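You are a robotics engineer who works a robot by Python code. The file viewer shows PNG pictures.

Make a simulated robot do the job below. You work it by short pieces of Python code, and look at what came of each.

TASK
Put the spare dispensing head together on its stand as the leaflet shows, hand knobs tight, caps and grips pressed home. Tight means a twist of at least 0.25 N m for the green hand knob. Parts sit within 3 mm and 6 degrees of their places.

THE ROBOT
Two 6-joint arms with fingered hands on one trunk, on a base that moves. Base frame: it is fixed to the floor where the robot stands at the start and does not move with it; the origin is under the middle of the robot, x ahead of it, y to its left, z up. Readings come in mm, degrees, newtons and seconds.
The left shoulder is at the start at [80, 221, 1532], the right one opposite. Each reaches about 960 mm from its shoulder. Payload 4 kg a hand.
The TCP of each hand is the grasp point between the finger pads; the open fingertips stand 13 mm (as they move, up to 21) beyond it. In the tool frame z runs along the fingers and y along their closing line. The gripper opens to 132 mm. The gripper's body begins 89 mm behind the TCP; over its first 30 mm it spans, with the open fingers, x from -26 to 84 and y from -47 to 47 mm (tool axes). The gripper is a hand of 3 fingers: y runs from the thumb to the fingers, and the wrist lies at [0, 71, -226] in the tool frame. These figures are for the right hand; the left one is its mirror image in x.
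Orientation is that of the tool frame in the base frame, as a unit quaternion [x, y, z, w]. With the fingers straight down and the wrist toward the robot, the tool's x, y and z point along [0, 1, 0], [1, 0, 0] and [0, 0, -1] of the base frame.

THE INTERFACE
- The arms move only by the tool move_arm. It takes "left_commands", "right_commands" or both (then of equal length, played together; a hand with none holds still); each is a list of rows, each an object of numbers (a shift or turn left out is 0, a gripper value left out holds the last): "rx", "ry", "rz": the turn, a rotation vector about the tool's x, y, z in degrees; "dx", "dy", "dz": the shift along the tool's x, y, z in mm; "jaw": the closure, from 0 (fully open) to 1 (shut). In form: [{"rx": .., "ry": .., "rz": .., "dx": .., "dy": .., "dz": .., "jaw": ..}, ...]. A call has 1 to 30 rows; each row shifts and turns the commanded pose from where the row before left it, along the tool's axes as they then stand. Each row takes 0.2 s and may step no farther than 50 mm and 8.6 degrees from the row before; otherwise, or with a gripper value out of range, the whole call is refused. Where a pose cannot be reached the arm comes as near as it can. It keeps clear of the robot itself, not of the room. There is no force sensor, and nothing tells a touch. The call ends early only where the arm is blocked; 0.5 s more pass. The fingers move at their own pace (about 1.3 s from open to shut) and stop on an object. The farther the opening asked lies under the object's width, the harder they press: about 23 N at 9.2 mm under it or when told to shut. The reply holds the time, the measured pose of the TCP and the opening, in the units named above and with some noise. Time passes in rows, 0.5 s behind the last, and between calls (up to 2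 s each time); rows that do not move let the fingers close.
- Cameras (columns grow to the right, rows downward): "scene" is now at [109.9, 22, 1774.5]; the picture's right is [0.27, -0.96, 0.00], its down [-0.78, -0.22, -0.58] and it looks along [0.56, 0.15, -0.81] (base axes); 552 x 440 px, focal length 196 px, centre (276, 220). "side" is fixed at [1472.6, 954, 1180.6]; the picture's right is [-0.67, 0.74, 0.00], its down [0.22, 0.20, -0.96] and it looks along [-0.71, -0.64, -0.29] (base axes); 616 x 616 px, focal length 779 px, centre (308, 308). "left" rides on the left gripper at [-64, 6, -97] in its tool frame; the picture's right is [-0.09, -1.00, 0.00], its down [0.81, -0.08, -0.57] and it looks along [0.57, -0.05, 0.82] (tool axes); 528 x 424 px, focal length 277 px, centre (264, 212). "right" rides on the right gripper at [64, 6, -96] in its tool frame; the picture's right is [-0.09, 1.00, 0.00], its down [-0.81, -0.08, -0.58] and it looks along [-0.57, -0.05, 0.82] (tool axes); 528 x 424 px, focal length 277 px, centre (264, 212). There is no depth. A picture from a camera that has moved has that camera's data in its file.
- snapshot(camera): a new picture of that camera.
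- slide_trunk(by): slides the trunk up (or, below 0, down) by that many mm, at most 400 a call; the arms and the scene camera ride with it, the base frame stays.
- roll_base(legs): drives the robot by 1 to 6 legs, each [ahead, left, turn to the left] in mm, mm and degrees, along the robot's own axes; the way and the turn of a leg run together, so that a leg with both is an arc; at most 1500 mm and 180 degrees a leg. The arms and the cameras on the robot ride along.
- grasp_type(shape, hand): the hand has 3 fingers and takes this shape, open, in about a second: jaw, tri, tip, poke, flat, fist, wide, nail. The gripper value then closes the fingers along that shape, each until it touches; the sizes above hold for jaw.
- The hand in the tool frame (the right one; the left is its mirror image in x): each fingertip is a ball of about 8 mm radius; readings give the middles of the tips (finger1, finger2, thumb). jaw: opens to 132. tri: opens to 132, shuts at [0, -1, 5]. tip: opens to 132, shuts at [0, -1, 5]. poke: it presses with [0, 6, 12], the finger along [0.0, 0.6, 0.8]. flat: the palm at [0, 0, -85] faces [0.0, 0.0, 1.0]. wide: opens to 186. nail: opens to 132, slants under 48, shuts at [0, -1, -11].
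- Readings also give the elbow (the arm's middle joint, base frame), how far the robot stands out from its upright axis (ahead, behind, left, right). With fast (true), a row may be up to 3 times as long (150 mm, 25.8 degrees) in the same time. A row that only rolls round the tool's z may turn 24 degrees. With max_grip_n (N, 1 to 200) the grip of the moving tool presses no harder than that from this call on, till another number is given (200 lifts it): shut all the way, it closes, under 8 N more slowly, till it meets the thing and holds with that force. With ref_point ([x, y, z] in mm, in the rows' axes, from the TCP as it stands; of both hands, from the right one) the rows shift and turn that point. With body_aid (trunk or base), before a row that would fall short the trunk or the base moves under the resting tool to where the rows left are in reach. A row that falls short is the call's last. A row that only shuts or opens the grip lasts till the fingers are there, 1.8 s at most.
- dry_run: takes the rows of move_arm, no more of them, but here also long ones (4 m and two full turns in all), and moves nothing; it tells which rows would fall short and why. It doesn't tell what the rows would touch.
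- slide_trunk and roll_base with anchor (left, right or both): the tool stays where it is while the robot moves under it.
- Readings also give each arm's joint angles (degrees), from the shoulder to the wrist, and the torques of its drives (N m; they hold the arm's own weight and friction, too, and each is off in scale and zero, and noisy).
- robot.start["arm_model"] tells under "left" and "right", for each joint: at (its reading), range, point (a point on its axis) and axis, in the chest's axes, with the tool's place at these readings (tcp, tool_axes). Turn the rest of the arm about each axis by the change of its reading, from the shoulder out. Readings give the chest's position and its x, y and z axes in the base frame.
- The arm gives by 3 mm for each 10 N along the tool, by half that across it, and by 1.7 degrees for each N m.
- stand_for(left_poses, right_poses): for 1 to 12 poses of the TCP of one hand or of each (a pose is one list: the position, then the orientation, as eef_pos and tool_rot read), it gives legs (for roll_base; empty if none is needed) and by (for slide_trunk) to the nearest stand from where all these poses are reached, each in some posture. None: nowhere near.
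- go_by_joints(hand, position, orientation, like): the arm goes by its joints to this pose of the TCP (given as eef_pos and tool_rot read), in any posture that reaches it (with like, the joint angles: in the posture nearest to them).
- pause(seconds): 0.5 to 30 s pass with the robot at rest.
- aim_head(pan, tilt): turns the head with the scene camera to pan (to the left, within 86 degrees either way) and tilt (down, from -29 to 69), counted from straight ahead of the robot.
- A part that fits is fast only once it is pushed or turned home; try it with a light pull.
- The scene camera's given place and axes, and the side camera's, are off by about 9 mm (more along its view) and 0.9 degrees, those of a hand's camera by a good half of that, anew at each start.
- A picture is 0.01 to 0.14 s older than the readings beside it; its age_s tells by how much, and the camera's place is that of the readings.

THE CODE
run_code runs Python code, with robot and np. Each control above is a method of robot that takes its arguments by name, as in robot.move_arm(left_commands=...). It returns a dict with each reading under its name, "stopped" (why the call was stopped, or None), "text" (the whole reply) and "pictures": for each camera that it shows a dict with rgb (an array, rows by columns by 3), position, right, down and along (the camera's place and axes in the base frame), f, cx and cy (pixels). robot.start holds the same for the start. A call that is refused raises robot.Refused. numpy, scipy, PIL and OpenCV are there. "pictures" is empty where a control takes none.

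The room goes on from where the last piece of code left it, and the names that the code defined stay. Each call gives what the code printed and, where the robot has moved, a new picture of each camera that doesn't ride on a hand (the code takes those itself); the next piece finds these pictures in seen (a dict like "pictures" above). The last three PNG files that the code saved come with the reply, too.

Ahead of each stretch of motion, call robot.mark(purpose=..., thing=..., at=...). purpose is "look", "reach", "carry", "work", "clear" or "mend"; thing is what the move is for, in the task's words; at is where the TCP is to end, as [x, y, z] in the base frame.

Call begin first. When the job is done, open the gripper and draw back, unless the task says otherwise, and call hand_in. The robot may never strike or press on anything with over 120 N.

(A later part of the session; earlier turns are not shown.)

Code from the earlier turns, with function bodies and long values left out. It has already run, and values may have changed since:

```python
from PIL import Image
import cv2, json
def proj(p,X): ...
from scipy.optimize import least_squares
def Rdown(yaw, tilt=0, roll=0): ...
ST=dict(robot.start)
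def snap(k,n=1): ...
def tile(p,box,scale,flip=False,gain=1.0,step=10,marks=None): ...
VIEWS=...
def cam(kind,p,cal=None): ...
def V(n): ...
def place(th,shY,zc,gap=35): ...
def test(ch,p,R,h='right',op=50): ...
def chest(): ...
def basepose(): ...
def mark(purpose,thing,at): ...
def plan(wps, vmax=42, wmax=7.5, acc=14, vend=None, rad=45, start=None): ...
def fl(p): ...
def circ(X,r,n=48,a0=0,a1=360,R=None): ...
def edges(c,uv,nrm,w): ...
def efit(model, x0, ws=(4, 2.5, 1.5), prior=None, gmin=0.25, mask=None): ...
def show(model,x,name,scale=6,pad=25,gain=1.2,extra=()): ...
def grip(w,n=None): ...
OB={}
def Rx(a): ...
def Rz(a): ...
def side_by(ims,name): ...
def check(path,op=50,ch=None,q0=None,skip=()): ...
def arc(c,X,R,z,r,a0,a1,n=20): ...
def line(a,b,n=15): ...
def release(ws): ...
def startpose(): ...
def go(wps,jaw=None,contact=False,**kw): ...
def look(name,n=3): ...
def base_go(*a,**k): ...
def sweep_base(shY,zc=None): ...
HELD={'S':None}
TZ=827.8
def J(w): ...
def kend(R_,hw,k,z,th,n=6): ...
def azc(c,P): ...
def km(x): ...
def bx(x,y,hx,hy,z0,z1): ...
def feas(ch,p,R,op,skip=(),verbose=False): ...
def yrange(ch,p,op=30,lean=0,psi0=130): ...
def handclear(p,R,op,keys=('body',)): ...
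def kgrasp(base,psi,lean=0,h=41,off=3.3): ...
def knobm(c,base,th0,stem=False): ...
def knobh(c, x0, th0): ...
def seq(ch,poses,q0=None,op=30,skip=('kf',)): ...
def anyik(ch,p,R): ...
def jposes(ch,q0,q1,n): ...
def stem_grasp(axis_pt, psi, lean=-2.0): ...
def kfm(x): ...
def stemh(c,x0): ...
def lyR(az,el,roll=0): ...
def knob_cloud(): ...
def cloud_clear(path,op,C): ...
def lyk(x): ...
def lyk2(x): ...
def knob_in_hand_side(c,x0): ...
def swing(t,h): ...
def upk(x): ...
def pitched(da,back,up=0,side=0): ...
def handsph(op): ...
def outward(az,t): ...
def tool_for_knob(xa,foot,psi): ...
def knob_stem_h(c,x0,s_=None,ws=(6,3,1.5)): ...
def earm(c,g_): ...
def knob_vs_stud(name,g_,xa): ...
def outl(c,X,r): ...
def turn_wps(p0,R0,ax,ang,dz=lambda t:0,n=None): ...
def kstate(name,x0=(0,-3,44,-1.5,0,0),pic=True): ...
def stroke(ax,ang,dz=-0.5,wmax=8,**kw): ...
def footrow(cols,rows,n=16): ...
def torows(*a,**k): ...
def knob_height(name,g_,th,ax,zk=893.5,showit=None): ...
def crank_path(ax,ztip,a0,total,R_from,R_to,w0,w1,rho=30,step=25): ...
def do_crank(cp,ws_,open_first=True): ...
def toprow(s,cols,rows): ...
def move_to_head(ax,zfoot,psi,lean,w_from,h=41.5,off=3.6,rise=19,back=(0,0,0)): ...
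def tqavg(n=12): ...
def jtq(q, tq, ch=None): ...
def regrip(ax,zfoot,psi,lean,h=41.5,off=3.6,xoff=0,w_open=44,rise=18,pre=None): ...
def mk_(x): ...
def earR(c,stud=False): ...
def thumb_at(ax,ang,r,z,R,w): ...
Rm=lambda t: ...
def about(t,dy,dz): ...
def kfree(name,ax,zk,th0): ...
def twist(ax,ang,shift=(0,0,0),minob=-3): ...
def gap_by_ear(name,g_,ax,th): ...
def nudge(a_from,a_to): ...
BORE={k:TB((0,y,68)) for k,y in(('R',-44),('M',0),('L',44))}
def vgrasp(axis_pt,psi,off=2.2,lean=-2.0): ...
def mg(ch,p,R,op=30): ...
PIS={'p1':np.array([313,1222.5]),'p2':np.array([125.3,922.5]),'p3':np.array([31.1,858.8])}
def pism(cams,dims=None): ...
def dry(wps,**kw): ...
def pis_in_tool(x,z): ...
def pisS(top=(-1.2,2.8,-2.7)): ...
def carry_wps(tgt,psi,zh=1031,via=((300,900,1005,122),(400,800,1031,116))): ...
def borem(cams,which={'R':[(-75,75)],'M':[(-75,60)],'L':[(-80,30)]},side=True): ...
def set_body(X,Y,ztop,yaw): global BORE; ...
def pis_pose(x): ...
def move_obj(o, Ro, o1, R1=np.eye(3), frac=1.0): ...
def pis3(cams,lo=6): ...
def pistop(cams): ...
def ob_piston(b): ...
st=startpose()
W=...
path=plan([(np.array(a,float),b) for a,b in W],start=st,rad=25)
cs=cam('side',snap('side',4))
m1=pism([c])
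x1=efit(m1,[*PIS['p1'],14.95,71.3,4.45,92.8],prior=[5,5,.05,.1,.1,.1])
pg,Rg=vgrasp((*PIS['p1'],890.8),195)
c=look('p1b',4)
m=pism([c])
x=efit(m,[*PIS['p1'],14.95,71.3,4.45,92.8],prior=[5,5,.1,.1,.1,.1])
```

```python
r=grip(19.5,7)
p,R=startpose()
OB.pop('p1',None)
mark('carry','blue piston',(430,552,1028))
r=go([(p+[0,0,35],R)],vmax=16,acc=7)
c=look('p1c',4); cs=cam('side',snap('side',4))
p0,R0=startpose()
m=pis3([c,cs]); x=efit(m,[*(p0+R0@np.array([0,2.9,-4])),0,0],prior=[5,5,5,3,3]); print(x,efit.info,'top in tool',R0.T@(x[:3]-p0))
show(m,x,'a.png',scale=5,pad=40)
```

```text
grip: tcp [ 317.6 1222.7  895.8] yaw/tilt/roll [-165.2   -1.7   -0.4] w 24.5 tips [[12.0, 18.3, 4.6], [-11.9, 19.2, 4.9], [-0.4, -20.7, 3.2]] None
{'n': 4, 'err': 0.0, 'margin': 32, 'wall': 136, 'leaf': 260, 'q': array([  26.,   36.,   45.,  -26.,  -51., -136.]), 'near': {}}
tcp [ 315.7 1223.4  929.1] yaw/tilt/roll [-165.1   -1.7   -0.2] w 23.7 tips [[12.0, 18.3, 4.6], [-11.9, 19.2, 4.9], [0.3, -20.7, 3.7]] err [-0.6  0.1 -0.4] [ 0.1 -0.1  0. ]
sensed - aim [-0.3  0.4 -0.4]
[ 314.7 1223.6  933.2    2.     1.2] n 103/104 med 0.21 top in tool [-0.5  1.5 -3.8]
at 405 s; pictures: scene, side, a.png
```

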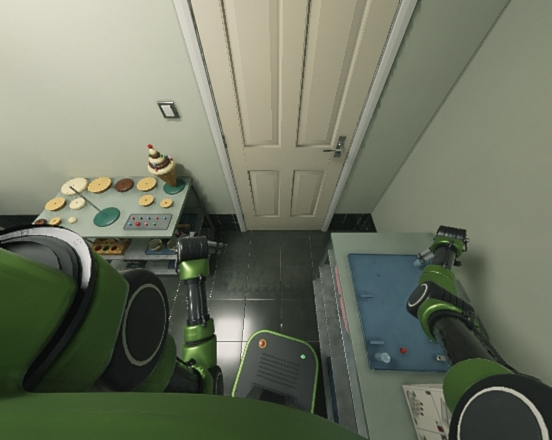

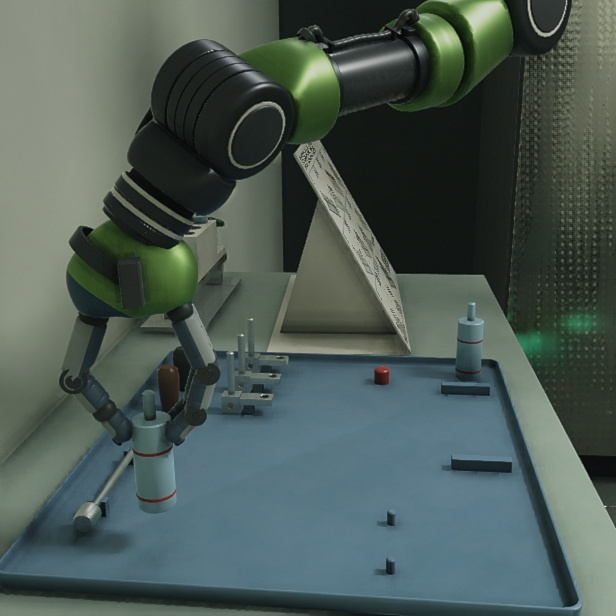

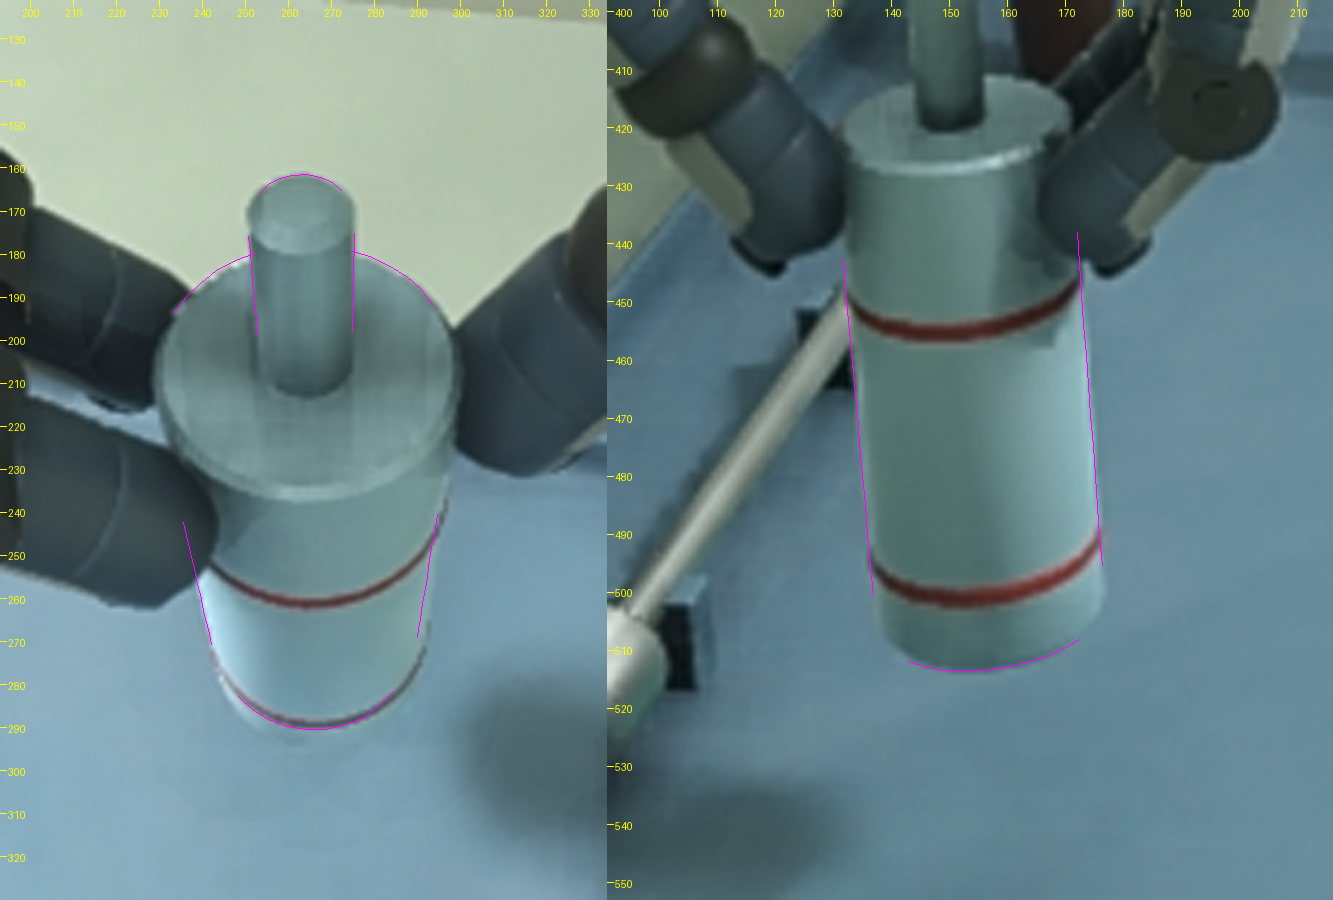

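```python
HELD['S']=pisS((-0.3,2,-3.8))
st=startpose()
ph,Rh=vgrasp((*BORE['M'][:2],1027-4.6),114);ph=ph+[1.5,2.5,0]
W=[(st[0]+[0,-10,40],st[1]),((370,950,1005),Rdown(160)@Rx(-2)),((410,740,1033),Rdown(124)@Rx(-2)),(ph,Rh)]
path=plan([(np.array(a,float),b) for a,b in W],start=st,vmax=38,acc=10,vend=8);print(check(path,24))
r=go(W,vmax=38,acc=10,vend=8)
c=look('p1d',4); cs=cam('side',snap('side',4))
# heights of the red rings, from the piston as it stood on the tray
def redpts(k,P,w=4):
    uv=proj(k,P);t=np.gradient(uv,axis=0);n=np.c_[-t[:,1],t[:,0]];n/=np.linalg.norm(n,axis=1)[:,None]
    im=k['rgb'].astype(np.float32);red=(im[...,0]-0.5*(im[...,1]+im[...,2]))/(im.sum(2)/3+20)
    s=np.linspace(-w,w,33);Q=uv[:,None]+n[:,None]*s[None,:,None]
    v=cv2.remap(red,(Q[...,0]-0.5).astype(np.float32),(Q[...,1]-0.5).astype(np.float32),cv2.INTER_CUBIC)
    v=v-np.median(v,1)[:,None];pk=v.max(1);v=np.clip(v-0.4*pk[:,None],0,None);d=(v*s).sum(1)/(v.sum(1)+1e-9)
    return uv+n*d[:,None],n,pk
k=V('p1b')
for h0 in (10,49):
    h=h0
    for it in range(3):
        e,n,pk=redpts(k,arc(k,(313.3,1222,TZ),np.eye(3),h,15.1,-60,60,20))
        h=least_squares(lambda y:((proj(k,arc(k,(313.3,1222,TZ),np.eye(3),y[0],15.1,-60,60,20))-e)*n).sum(1),[h]).x[0]
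    print(h,pk.round(2))
```

```text
{'n': 23, 'err': 0.0, 'margin': 16, 'wall': 23, 'leaf': 80, 'q': array([  91.,   31.,   71.,  -29.,  -77., -130.]), 'near': {'body': 8.0}}
{'n': 23, 'err': 0.0, 'margin': 16, 'wall': 23, 'leaf': 80, 'q': array([  91.,   31.,   71.,  -29.,  -77., -130.]), 'near': {'body': 8.0}}
tcp [ 433.6  551.5 1025.5] yaw/tilt/roll [114.1  -1.1   1.4] w 24.4 tips [[12.0, 17.7, 3.9], [-12.5, 17.6, 4.8], [0.3, -20.7, 3.7]] err [ 0.8 -1.5 -1.4] [-0.5  0.2  0.1]
sensed - aim [ 0.9 -1.5 -1.4]
11.667621095000312 [0.1 0.1 0.1 0.2 0.2 0.2 0.2 0.2 0.2 0.1 0.1 0.1 0.1 0.1 0.1 0.1 0.1 0.1 0.1 0.1]
49.310976604243045 [0.1 0.1 0.1 0.2 0.2 0.3 0.3 0.4 0.4 0.3 0.3 0.3 0.4 0.3 0.3 0.3 0.2 0.2 0.1 0.1]
at 411 s; pictures: scene, side
```

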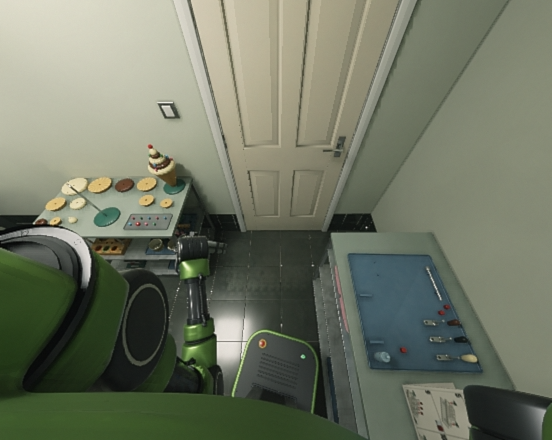

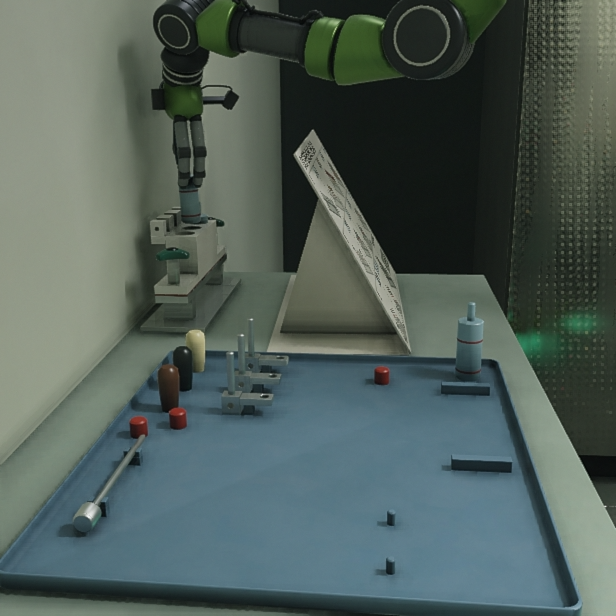

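```python
def pisfit(c,cs,x0,lo=12,use_side=True):
    # edges plus the two red rings
    cams=[c,cs] if use_side else [c]
    m=pis3(cams,lo=lo);x=efit(m,x0,prior=[5,5,5,3,3])
    def rings(x):
        o,Rr=pis_pose(x);return [(k,arc(k,o,Rr,h,15.1,-62,62,14)) for k in cams for h in ((11.7,49.3) if lo<=12 else (49.3,))]
    for it in range(3):
        T=[]
        for k,Pl in m(x):
            uv=proj(k,Pl);t=np.gradient(uv,axis=0);n=np.c_[-t[:,1],t[:,0]];n/=np.linalg.norm(n,axis=1)[:,None]+1e-9
            d,g=edges(k,uv,n,1.5);T.append((uv+n*d[:,None],n,(g>0.25)*np.minimum(1,g/0.8)))
        for k,Pl in rings(x):
            e,n,pk=redpts(k,Pl,4);T.append((e,n,1.0*(pk>0.05)))
        f=lambda y:np.concatenate([((proj(k,Pl)-e)*n).sum(1)*w for (k,Pl),(e,n,w) in zip(m(y)+rings(y),T)]+[(y-x0)*0.03])
        s=least_squares(f,x,loss='cauchy',f_scale=0.4);x=s.x
    pisfit.m=lambda y:m(y)+rings(y);pisfit.info=np.median(np.abs(s.fun)).round(2)
    return x
def borem2(cams,hand,side):
    def m(x):
        Rb=Rz(x[3]);o=np.array(x[:3]);T=lambda P:np.asarray(P,float)@Rb.T+o;M=[]
        for k in cams:
            if k['rgb'].shape[1]==528:
                for j,a0,a1 in hand: M.append((k,T(circ((0,44*j,0),15.25,14,180+a0,180+a1))))
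                M.append((k,T(line((-23.75,-60,0),(-23.75,60,0),24))))
                M.append((k,T(line((-22,-68.3,0),(-5,-68.3,0),8))))
                M.append((k,T(line((-20,68.3,0),(10,68.3,0),10))))
            else:
                for j,a0,a1 in side:M.append((k,T(circ((0,44*j,0),15.25,24,a0,a1))))
                M.append((k,T(line((-23.75,68.3,-5),(-23.75,68.3,-40),10))))
                M.append((k,T(line((-23.75,-68.3,-5),(-23.75,-68.3,-40),10))))
                M.append((k,T(line((-20,68.3,0),(20,68.3,0),10))))
        return M
    return m
p0,R0=startpose()
x=pisfit(c,cs,np.array([*(p0+R0@np.array([-0.3,1.5,-3.8])),0,0]));print(x,pisfit.info,R0.T@(x[:3]-p0))
mb=borem2([c,cs],[(1,-80,50)],[(1,0,360),(0,0,180)])
xb=efit(mb,[*BORE['M'],-1.55],prior=[5,5,5,.3],gmin=0.15);print(xb,efit.info)
o,Ro=pis_pose(x);tgt=np.array(xb[:3]);print('foot-bore',o-tgt)
show(mb,xb,'a.png',scale=5,pad=20,extra=pisfit.m(x))
```

```text
[ 433.5  552.5 1029.9    0.2    2.4] 0.15 [-0.3  0.8 -4. ]
[430.  553.5 949.1  -1.7] n 131/134 med 0.19
foot-bore [ 0.5 -0.7  9.5]
at 411 s; pictures: a.png
```

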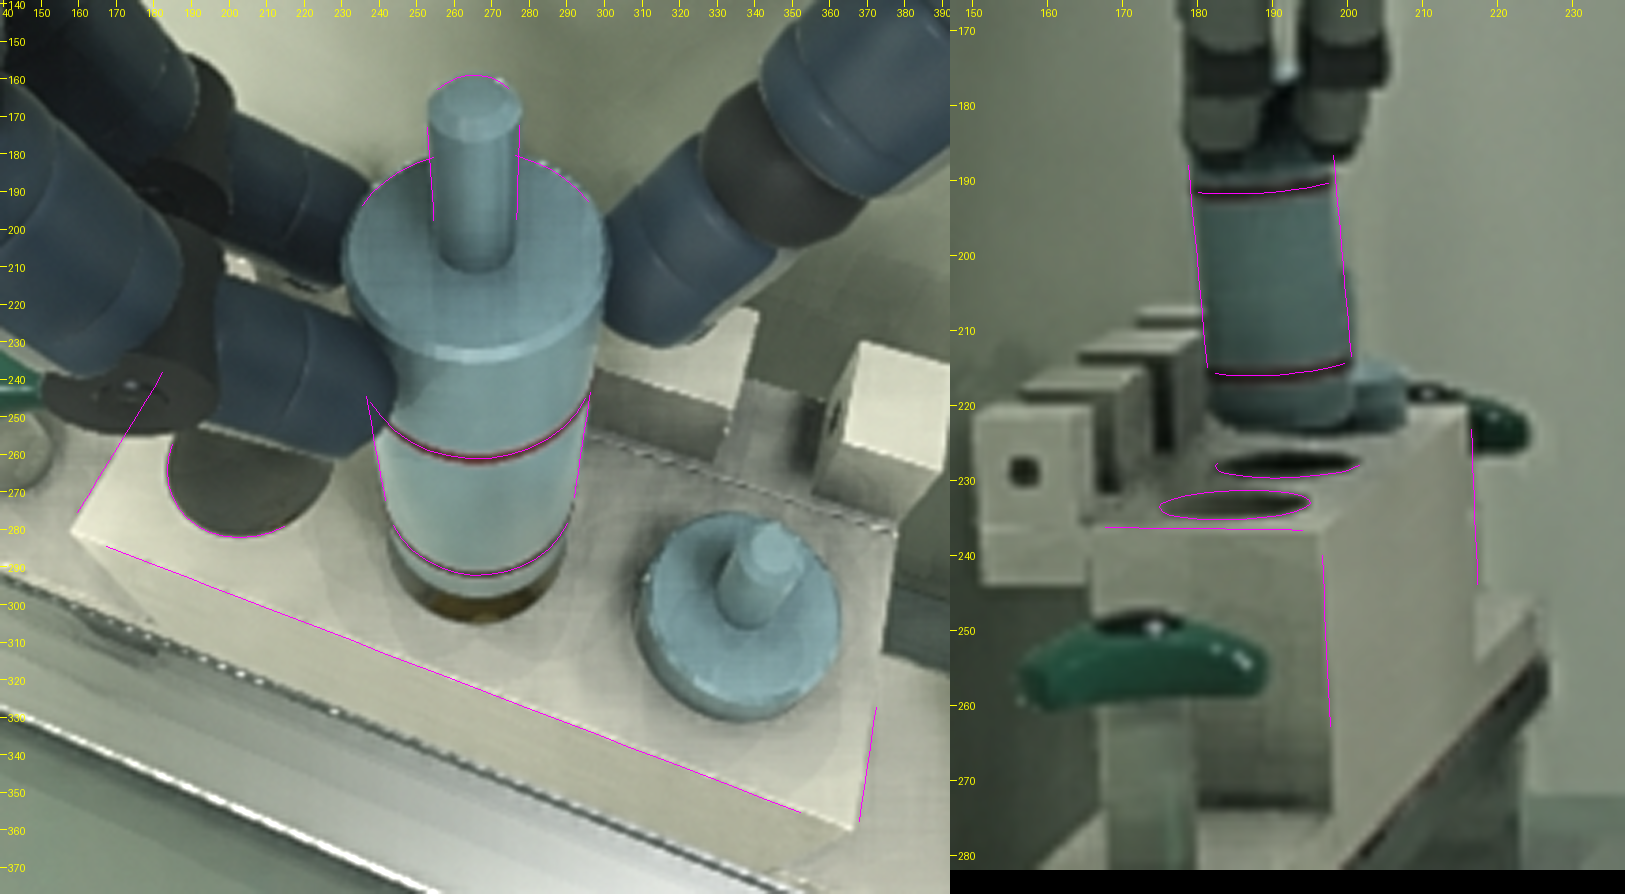

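```python
p,R=move_obj(o,Ro,tgt+[0.1,-0.4,3],frac=0.9)
mark('work','blue piston',p+[0,0,-50])
r=go([(p,R),(p+[0,0,-12],R)],vmax=4.5,acc=3,rad=1,skip=('body',))
c=look('p1e',4); cs=cam('side',snap('side',4))
p0,R0=startpose()
x=pisfit(c,cs,np.array([*(p0+R0@np.array([-0.3,0.8,-4])),0,0]),lo=18);print(x,pisfit.info,R0.T@(x[:3]-p0))
mb=borem2([c,cs],[(1,-80,50)],[(1,0,360)])
xb=efit(mb,xb,prior=[5,5,5,.3],gmin=0.15);print(xb,efit.info)
o,Ro=pis_pose(x);tgt=np.array(xb[:3]);print('foot-bore',o-tgt)
show(mb,xb,'a.png',scale=5,pad=20,extra=pisfit.m(x))
for z in (1000,990,985,980,975,972,969,966):
    p=np.r_[p0[:2],z];print(z,[round(handclear(p,R0,w,keys=(k,))[0],1) for w in (22,30) for k in ('body','pR')])
```

```text
{'n': 5, 'err': 0.0, 'margin': 16, 'wall': 25, 'leaf': 76, 'q': array([  91.,   28.,   72.,  -29.,  -73., -128.]), 'near': {}}
tcp [ 428.9  552.7 1007.7] yaw/tilt/roll [114.    1.3   1.6] w 21.8 tips [[11.8, 16.8, 5.2], [-11.7, 16.9, 5.0], [0.4, -19.2, 2.9]] err [-1.6  0.4  0.3] [ 0.3 -0.2 -0.1]
sensed - aim [-0.6 -0.   0.2]
[ 428.9  553.2 1011.8   -0.4   -2.3] 0.14 [ 0.7  1.3 -4.3]
[430.5 553.4 949.   -1.6] n 105/110 med 0.19
foot-bore [ 1.4 -0.8 -8.5]
1000 [np.float64(20.5), np.float64(18.1), np.float64(19.6), np.float64(15.7)]
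990 [np.float64(12.8), np.float64(12.4), np.float64(11.5), np.float64(10.9)]
985 [np.float64(9.7), np.float64(10.2), np.float64(8.2), np.float64(8.5)]
980 [np.float64(7.6), np.float64(7.7), np.float64(6.0), np.float64(7.3)]
975 [np.float64(5.7), np.float64(5.7), np.float64(4.4), np.float64(5.0)]
972 [np.float64(4.4), np.float64(5.1), np.float64(3.0), np.float64(3.4)]
969 [np.float64(3.7), np.float64(4.5), np.float64(2.2), np.float64(1.9)]
966 [np.float64(2.1), np.float64(2.7), np.float64(1.3), np.float64(1.2)]
at 413 s; pictures: scene, side, a.png
```

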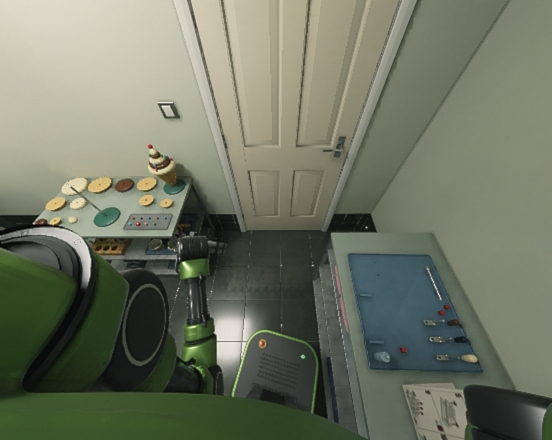

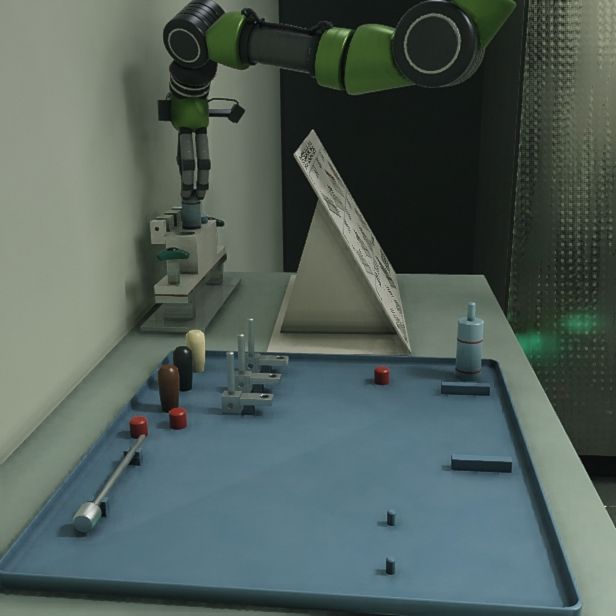

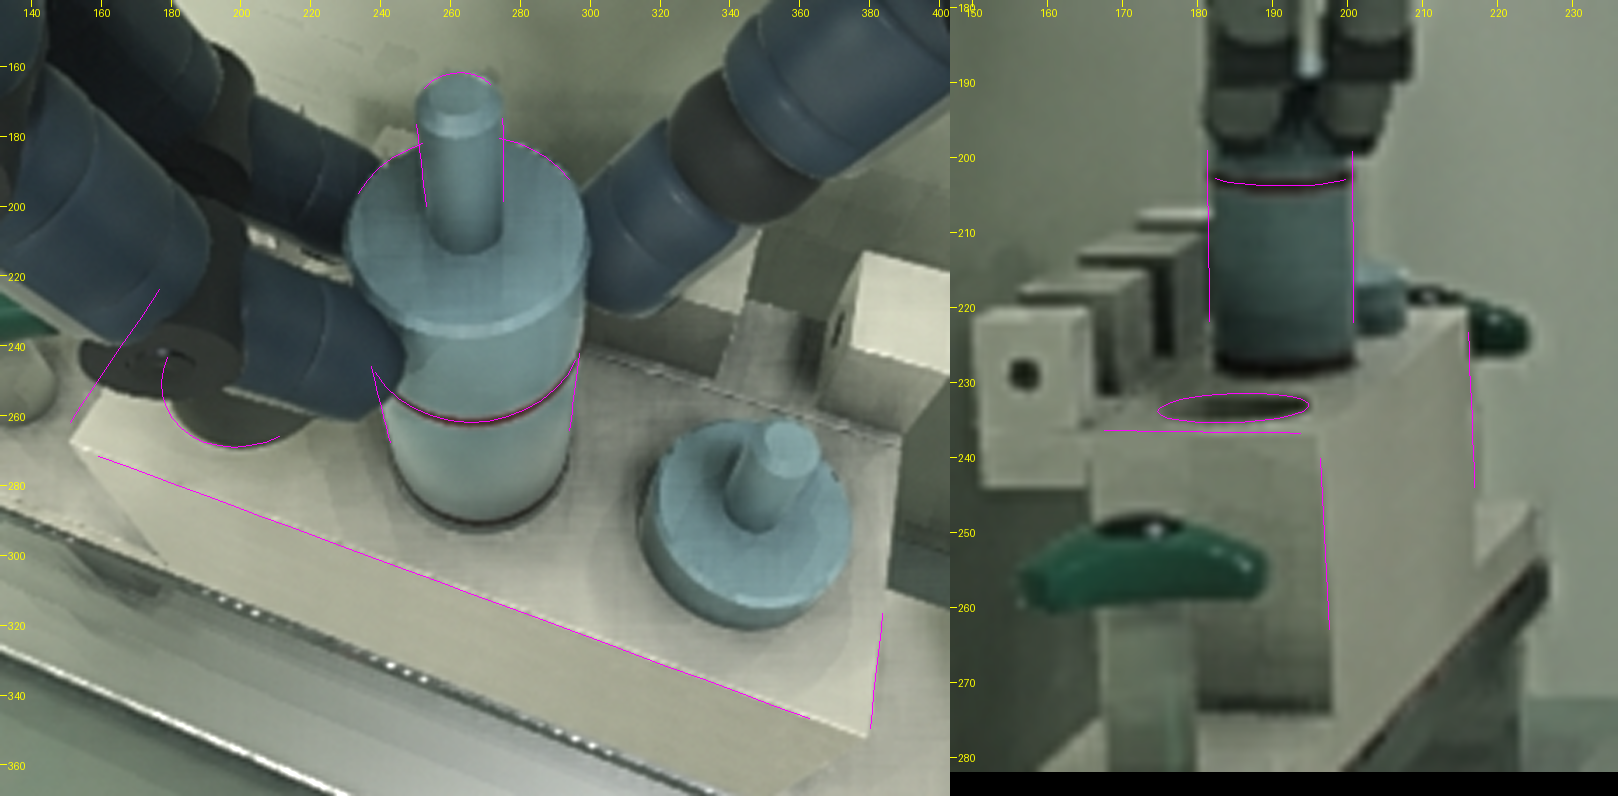

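```python
HELD['S']=None
pa=p0+[1.5,0.2,-6]
r=go([(pa,R0),(np.r_[pa[:2],971],R0)],vmax=9,acc=4,vend=3,rad=3)
c=look('p1f',4); cs=cam('side',snap('side',4))
p0,R0=startpose()
m=pistop([c])
for z0 in (975,968,961):
    x=efit(m,[430.3,553,z0],prior=[.5,1,5]);print(x,efit.info,R0.T@(x-p0))
show(m,x,'a.png',scale=5,pad=70)
side_by([tile(cs,(150,170,240,270),8,gain=1.3)],'b.png')
```

```text
{'n': 6, 'err': 0.0, 'margin': 16, 'wall': 29, 'leaf': 63, 'q': array([  91.,   28.,   65.,  -30.,  -68., -124.]), 'near': {'body': 2.7, 'pR': 6.0}}
tcp [430.3 552.4 971.9] yaw/tilt/roll [114.1   1.1   1.6] w 21.5 tips [[11.8, 16.8, 5.2], [-11.7, 16.9, 5.0], [0.1, -19.0, 3.8]] err [-1.4 -0.1  0.9] [0.1 0.2 0. ]
sensed - aim [-0.8 -0.   1. ]
[430.3 553.1 976. ] n 36/36 med 0.28 [ 0.5  1.  -4.4]
[430.3 553.1 966.4] n 23/36 med 0.13 [0.8 0.9 5.2]
[424.7 551.5 972.1] n 23/36 med 0.11 [ 6.4  1.7 -0.7]
at 414 s; pictures: scene, side, a.png, b.png
```

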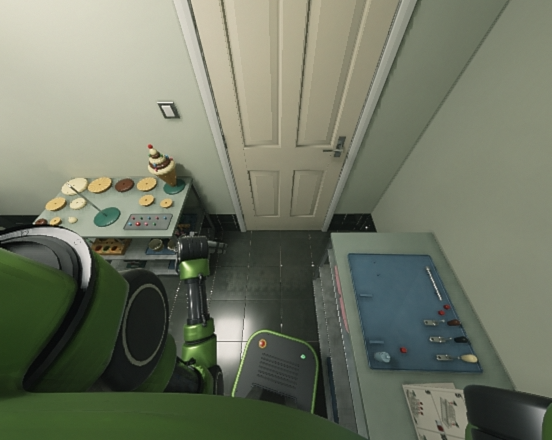

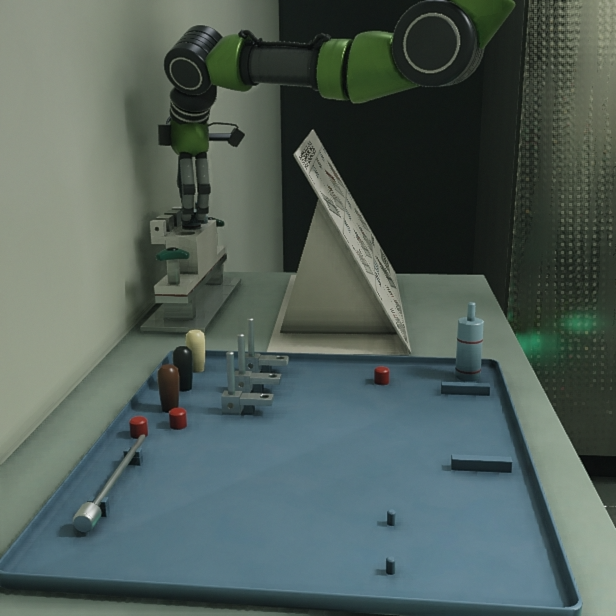

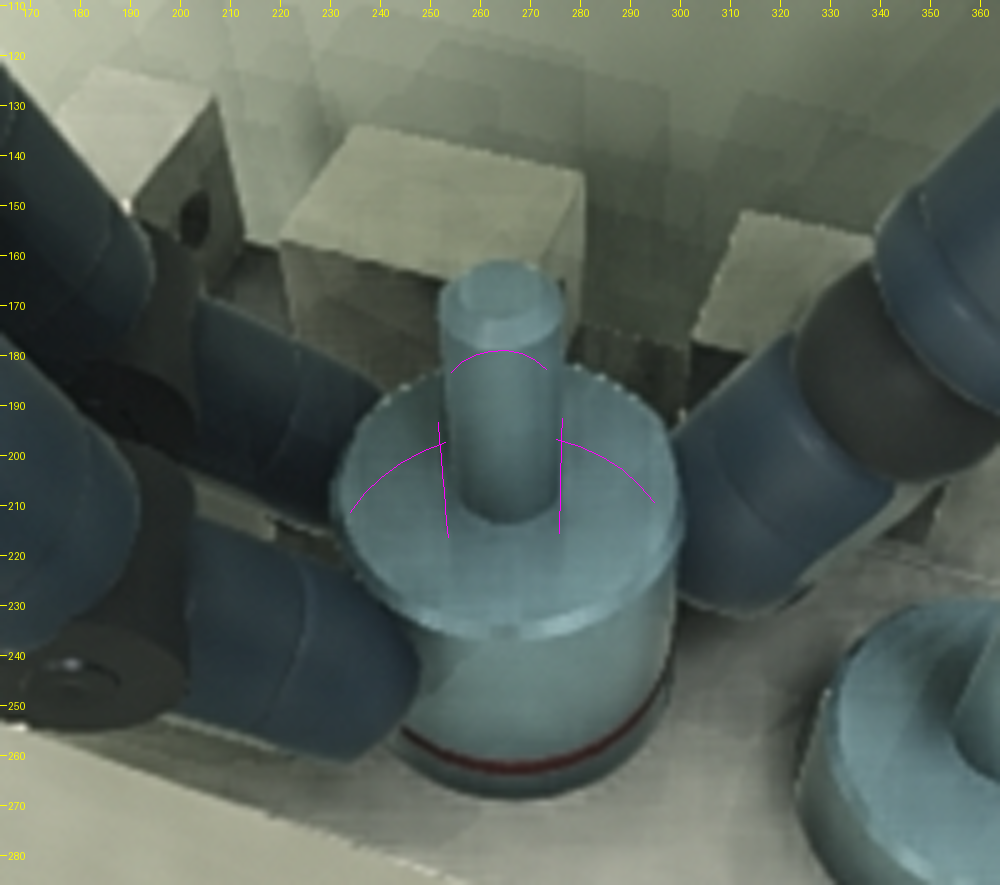

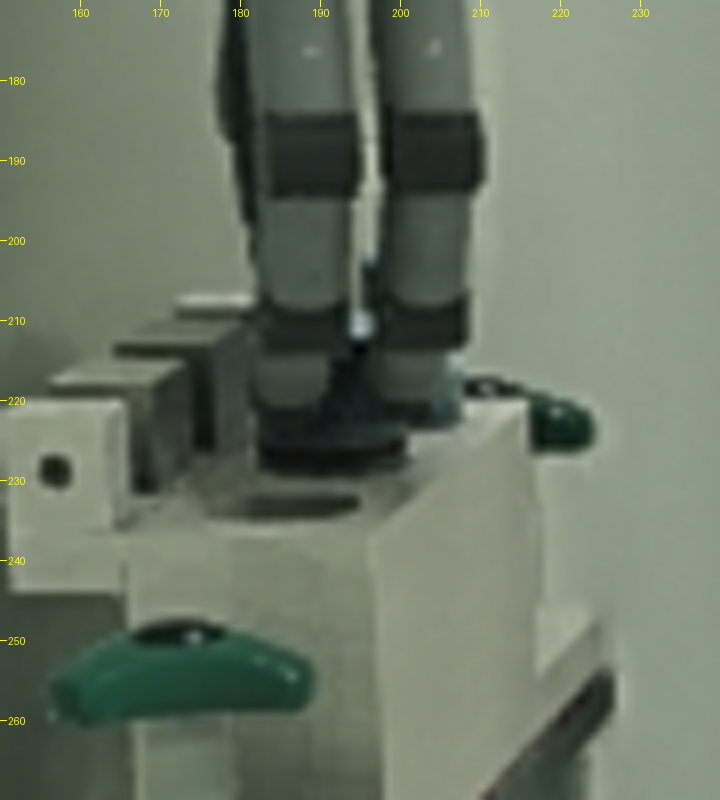

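```python
mark('clear','blue piston',p0+[0,0,45])
release([29])
c=look('p1g',4)
m=pistop([c]);x=efit(m,[430.3,553,961],prior=[.5,1,5]);print(x,efit.info)
show(m,x,'a.png',scale=5,pad=70)
OB['pM']=ob_piston('M')
def ev(ch,p,R,op=30):
    t=test(ch,p,R,op=op)
    return '     x      ' if t is None else 'm%2d l%2d j%3d'%(t[1],min(99,t[2][1]),t[0][1])
T=[('p3 95',*vgrasp((30.7,857.6,891),95)),('p3 120',*vgrasp((30.7,857.6,891),120)),('p3 150',*vgrasp((30.7,857.6,891),150)),('p3up120',*vgrasp((30.7,857.6,950),120)),
   ('L hi',*vgrasp((431.5,597,1024),114)),('L lo',*vgrasp((431.5,597,966),114)),
   ('l1',np.array([270,976,852.]),Rdown(88)),('l1 up',np.array([290,950,930.]),Rdown(88)),('l3',np.array([266,857,852.]),Rdown(88)),
   ('lR',np.array([435,508,972.]),Rdown(88)),('lR hi',np.array([435,508,1010.]),Rdown(88)),('lL',np.array([435,597,972.]),Rdown(88))]
for sh,zc in ((772,1527),(772,1577),(720,1527),(680,1527),(680,1500),(640,1527),(640,1500),(600,1500)):
    ch=place(75,sh,zc,42);print(sh,zc)
    print('  '+' | '.join('%s: %s'%(n,ev(ch,p,R)) for n,p,R in T))
```

```text
open: tcp [430.5 552.2 972.1] yaw/tilt/roll [114.2   1.2   1.6] w 29.2 tips [[12.7, 21.6, 5.0], [-12.5, 23.0, 5.5], [-0.2, -24.1, 4.7]]
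[430.1 552.8 959.9] n 36/36 med 0.25
772 1527
  p3 95: m 4 l90 j-24 | p3 120: m18 l76 j-28 | p3 150: m29 l69 j-33 | p3up120: m10 l99 j-29 | L hi: m19 l85 j 29 | L lo: m19 l61 j 28 | l1: m13 l99 j 20 | l1 up: m 3 l99 j 18 | l3: m17 l11 j  9 | lR: m13 l83 j 39 | lR hi: m13 l95 j 38 | lL: m21 l69 j 34
772 1577
  p3 95: m11 l90 j-23 | p3 120: m24 l76 j-26 | p3 150: m34 l69 j-31 | p3up120: m17 l99 j-28 | L hi: m19 l99 j 28 | L lo: m19 l92 j 30 | l1: m24 l99 j 26 | l1 up: m11 l99 j 19 | l3: m25 l11 j 12 | lR: m13 l94 j 45 | lR hi: m13 l97 j 40 | lL: m21 l94 j 36
720 1527
  p3 95:      x       | p3 120: m11 l76 j-22 | p3 150: m29 l69 j-27 | p3up120: m 3 l99 j-22 | L hi: m24 l83 j 27 | L lo: m24 l59 j 27 | l1: m14 l99 j 27 | l1 up: m 2 l99 j 23 | l3: m14 l11 j 13 | lR: m18 l73 j 36 | lR hi: m18 l87 j 35 | lL: m26 l66 j 32
680 1527
  p3 95:      x       | p3 120: m 7 l76 j-17 | p3 150: m25 l69 j-21 | p3up120:      x       | L hi: m29 l82 j 27 | L lo: m29 l59 j 26 | l1: m18 l99 j 35 | l1 up: m 3 l99 j 28 | l3: m13 l11 j 17 | lR: m21 l69 j 34 | lR hi: m21 l84 j 33 | lL: m23 l65 j 32
680 1500
  p3 95:      x       | p3 120: m 3 l76 j-17 | p3 150: m21 l69 j-22 | p3up120:      x       | L hi: m26 l68 j 27 | L lo: m29 l44 j 26 | l1: m11 l99 j 31 | l1 up:      x       | l3: m 9 l11 j 15 | lR: m21 l52 j 33 | lR hi: m21 l66 j 34 | lL: m20 l48 j 32
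640 1527
  p3 95:      x       | p3 120: m 4 l76 j-11 | p3 150: m21 l69 j-16 | p3up120:      x       | L hi: m27 l82 j 27 | L lo: m33 l59 j 26 | l1:      x       | l1 up: m 5 l99 j 33 | l3: m13 l11 j 21 | lR: m25 l67 j 33 | lR hi: m22 l81 j 32 | lL: m21 l65 j 32
640 1500
  p3 95:      x       | p3 120: m 0 l76 j-11 | p3 150: m17 l69 j-16 | p3up120:      x       | L hi: m23 l68 j 27 | L lo: m31 l44 j 26 | l1: m17 l99 j 41 | l1 up: m 0 l99 j 32 | l3: m 8 l11 j 20 | lR: m23 l50 j 32 | lR hi: m19 l64 j 33 | lL: m17 l49 j 32
600 1500
  p3 95:      x       | p3 120:      x       | p3 150: m15 l69 j-10 | p3up120:      x       | L hi: m21 l69 j 28 | L lo: m29 l45 j 27 | l1:      x       | l1 up: m 3 l99 j 39 | l3: m 9 l11 j 25 | lR: m21 l49 j 32 | lR hi: m16 l63 j 32 | lL: m15 l51 j 33
at 416 s; pictures: scene, side, a.png
```

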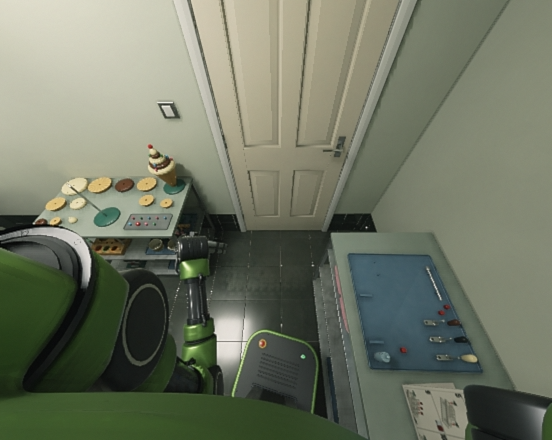

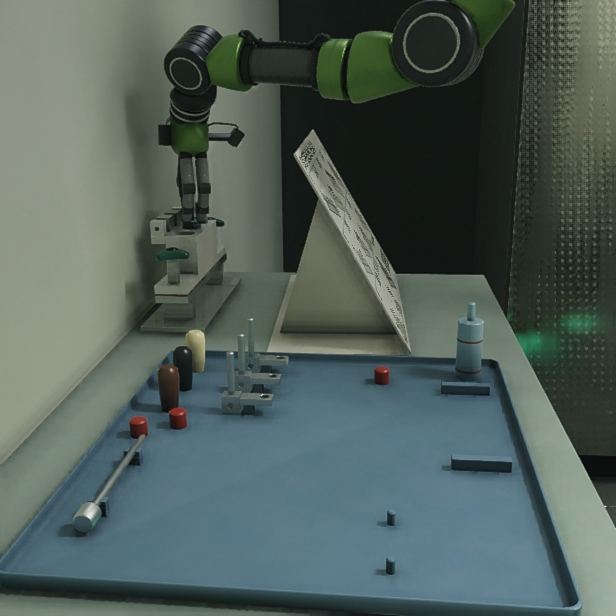

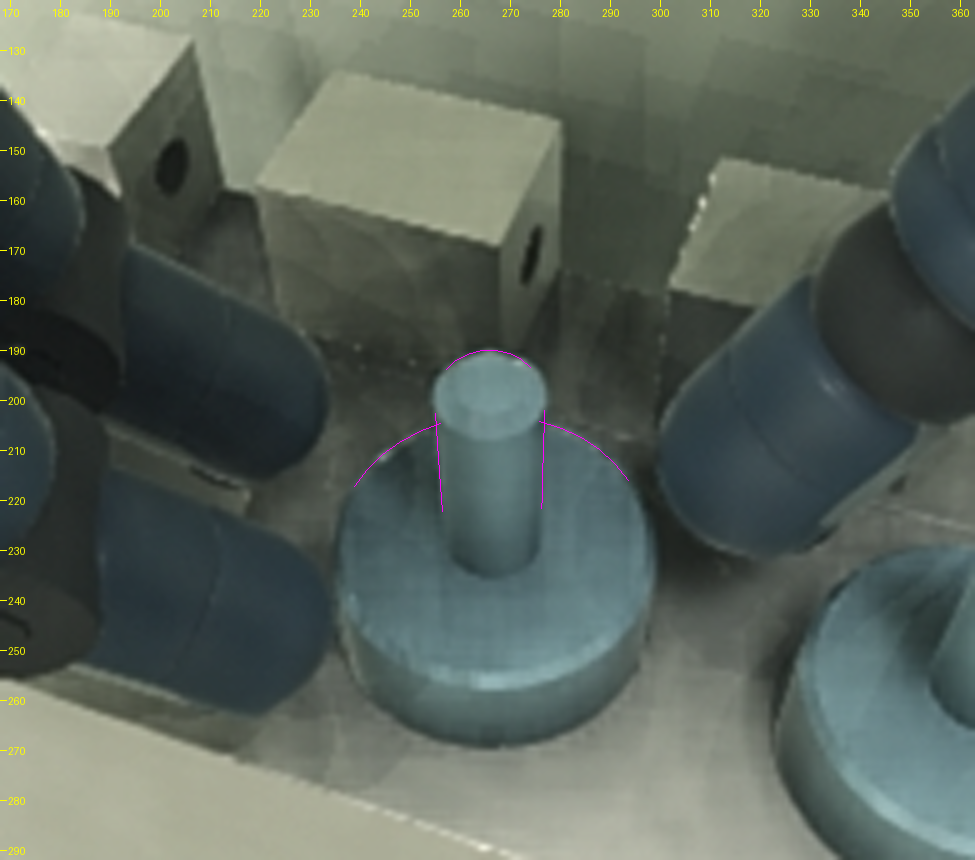

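```python
T=[('p3 100',*vgrasp((30.7,857.6,891),100)),('p3 120',*vgrasp((30.7,857.6,891),120)),('p3 135',*vgrasp((30.7,857.6,891),135)),('p3up120',*vgrasp((30.7,857.6,940),120)),('p3up135',*vgrasp((30.7,857.6,940),135)),
   ('l1',np.array([266,976,848.]),Rdown(88)),('l1 up',np.array([290,950,930.]),Rdown(88)),('l3',np.array([266,857,852.]),Rdown(88)),
   ('lR',np.array([435,508,970.]),Rdown(88)),('lR hi',np.array([435,508,1010.]),Rdown(88)),('lL',np.array([435,597,972.]),Rdown(88))]
for sh,zc in ((772,1600),(720,1560),(700,1527),(700,1545),(690,1535),(680,1540),(670,1527)):
    ch=place(75,sh,zc,42);print(sh,zc)
    print('  '+' | '.join('%s: %s'%(n,ev(ch,p,R)) for n,p,R in T))
print(ST['chest position'], basepose())
```

```text
772 1600
  p3 100: m16 l87 j-22 | p3 120: m27 l76 j-25 | p3 135: m36 l70 j-27 | p3up120: m21 l99 j-27 | p3up135: m30 l93 j-30 | l1: m18 l99 j 33 | l1 up: m14 l99 j 20 | l3: m29 l11 j 15 | lR:      x       | lR hi: m13 l97 j 42 | lL: m21 l94 j 39
720 1560
  p3 100: m 5 l87 j-18 | p3 120: m15 l76 j-21 | p3 135: m24 l70 j-23 | p3up120: m 9 l99 j-22 | p3up135: m17 l93 j-24 | l1: m24 l99 j 33 | l1 up: m 8 l99 j 24 | l3: m20 l11 j 15 | lR: m18 l95 j 38 | lR hi: m18 l97 j 35 | lL: m26 l88 j 34
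700 1527
  p3 100:      x       | p3 120: m 9 l76 j-19 | p3 135: m17 l70 j-22 | p3up120: m 2 l99 j-20 | p3up135: m11 l93 j-22 | l1: m16 l99 j 30 | l1 up: m 3 l99 j 25 | l3: m13 l11 j 15 | lR: m20 l70 j 35 | lR hi: m20 l85 j 34 | lL: m25 l65 j 32
700 1545
  p3 100: m 1 l87 j-16 | p3 120: m11 l76 j-19 | p3 135: m19 l70 j-21 | p3up120: m 4 l99 j-20 | p3up135: m13 l93 j-22 | l1: m21 l99 j 34 | l1 up: m 5 l99 j 26 | l3: m16 l11 j 16 | lR: m20 l83 j 35 | lR hi: m20 l96 j 34 | lL: m27 l77 j 33
690 1535
  p3 100:      x       | p3 120: m 9 l76 j-18 | p3 135: m17 l70 j-20 | p3up120: m 2 l99 j-18 | p3up135: m11 l93 j-21 | l1: m19 l99 j 34 | l1 up: m 4 l99 j 27 | l3: m15 l11 j 16 | lR: m21 l75 j 35 | lR hi: m21 l89 j 34 | lL: m25 l70 j 32
680 1540
  p3 100:      x       | p3 120: m 8 l76 j-16 | p3 135: m17 l70 j-19 | p3up120: m 2 l99 j-17 | p3up135: m10 l93 j-19 | l1: m17 l99 j 40 | l1 up: m 5 l99 j 28 | l3: m15 l11 j 18 | lR: m21 l77 j 34 | lR hi: m21 l92 j 33 | lL: m25 l73 j 32
670 1527
  p3 100:      x       | p3 120: m 6 l76 j-15 | p3 135: m14 l70 j-18 | p3up120:      x       | p3up135: m 8 l93 j-18 | l1: m21 l99 j 38 | l1 up: m 3 l99 j 29 | l3: m13 l11 j 18 | lR: m22 l68 j 34 | lR hi: m22 l83 j 33 | lL: m23 l65 j 32
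[365.1, 750.9, 1527.8] [-369.4  751.1   74.6]
at 416 s; pictures: none, as the robot has not moved
```

```python
st=startpose()
W=[(st[0]+[0,0,42],st[1]),((412,640,1016),Rdown(116)@Rx(-2)),((370,850,1005),Rdown(124)@Rx(-2)),((150,960,968),Rdown(135)@Rx(-2))]
path=plan([(np.array(a,float),b) for a,b in W],start=st,rad=60);print(check(path,33),check.tr[:,1].min())
path=plan([(np.array(a,float),b) for a,b in W],start=st,rad=25);print(check(path,33),check.tr[:,1].min())
print(dry(W,rad=25)[:80])
mark('reach','blue piston',(31,857,896))
r=go(W,jaw=lambda n:[J(29)]*4+[J(42)]*(n-4),rad=40,op=30)
print(sweep_base(680))
```

```text
{'n': 17, 'err': 0.0, 'margin': 14, 'wall': 29, 'leaf': 37, 'q': array([  30.,   -6.,  110.,  -39., -101.,  -99.]), 'near': {'body': 6.6, 'pR': 8.6}} -6.198232991435119
{'n': 17, 'err': 0.0, 'margin': 14, 'wall': 29, 'leaf': 38, 'q': array([  30.,   -6.,  110.,  -39., -101.,  -99.]), 'near': {'body': 6.6, 'pR': 8.6}} -6.19823299143511
every row is in reach
right fingertips at the last pose, as now bent (base frame
{'n': 17, 'err': 0.0, 'margin': 14, 'wall': 29, 'leaf': 38, 'q': array([  30.,   -6.,  110.,  -39., -101.,  -99.]), 'near': {'body': 7.2, 'pR': 9.1, 'pM': 10.9}}
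tcp [147.5 960.8 967.4] yaw/tilt/roll [134.9  -1.2   1.5] w 42.3 tips [[11.9, 29.7, 5.9], [-12.7, 29.1, 5.5], [-0.1, -29.7, 4.0]] err [-2.5  0.8 -0.6] [ 0.1 -0.2 -0.1]
sensed - aim [-1.7  0.8 -1. ]
[309.6  34.9  86.8]
at 420 s; pictures: scene, side
```

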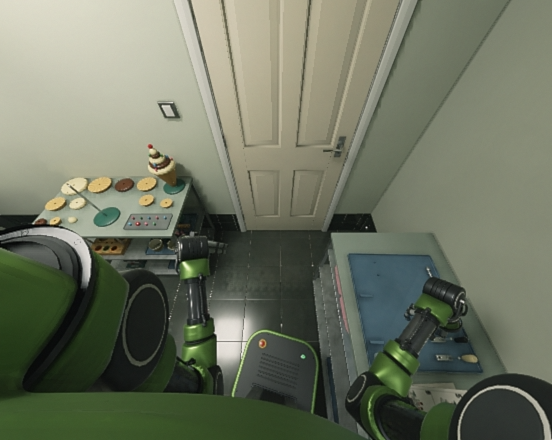

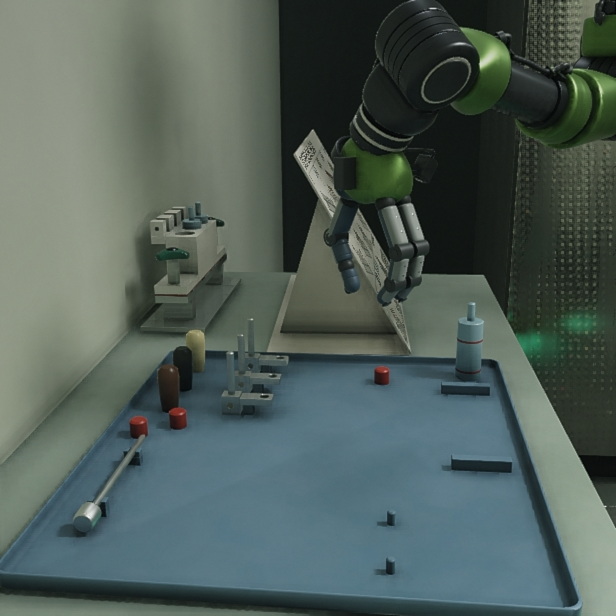

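```python
VIEWS['lev0']=('right',None)
c=look('lev0',4)
r=base_go(680)
pg,Rg=vgrasp((*PIS['p3'],890.8),135)
print(dry([(pg+[0,0,42],Rg),(pg,Rg)])[:300])
c=look('p3a',4); cs=cam('side',snap('side',4))
m1=pism([c]); x1=efit(m1,[*PIS['p3'],14.95,71.3,4.45,92.8],prior=[5,5,.05,.1,.1,.1]); print('hand',x1,efit.info)
Image.fromarray(fl(c)['rgb']).resize((1056,848),Image.LANCZOS).save('b.png')
Image.fromarray(fl(V('lev0'))['rgb']).resize((1056,848),Image.LANCZOS).save('a.png')
```

```text
base [-371.2  661.8   75.1] None tcp [146.4 877.2 967.2] yaw/tilt/roll [135.3  -1.2   1.5] w 42.3 tips [[11.9, 29.7, 5.9], [-12.7, 29.1, 5.5], [-0.1, -29.7, 4.0]]
every row is in reach
right fingertips at the last pose, as now bent (base frame): [[686.0, 531.0, 890.0], [710.0, 528.0, 891.0], [691.0, 471.0, 890.0]]
hand [ 30.7 857.6  14.9  71.3   4.5  92.8] n 0/52 med -1.00
at 422 s; pictures: scene, side, b.png, a.png
```

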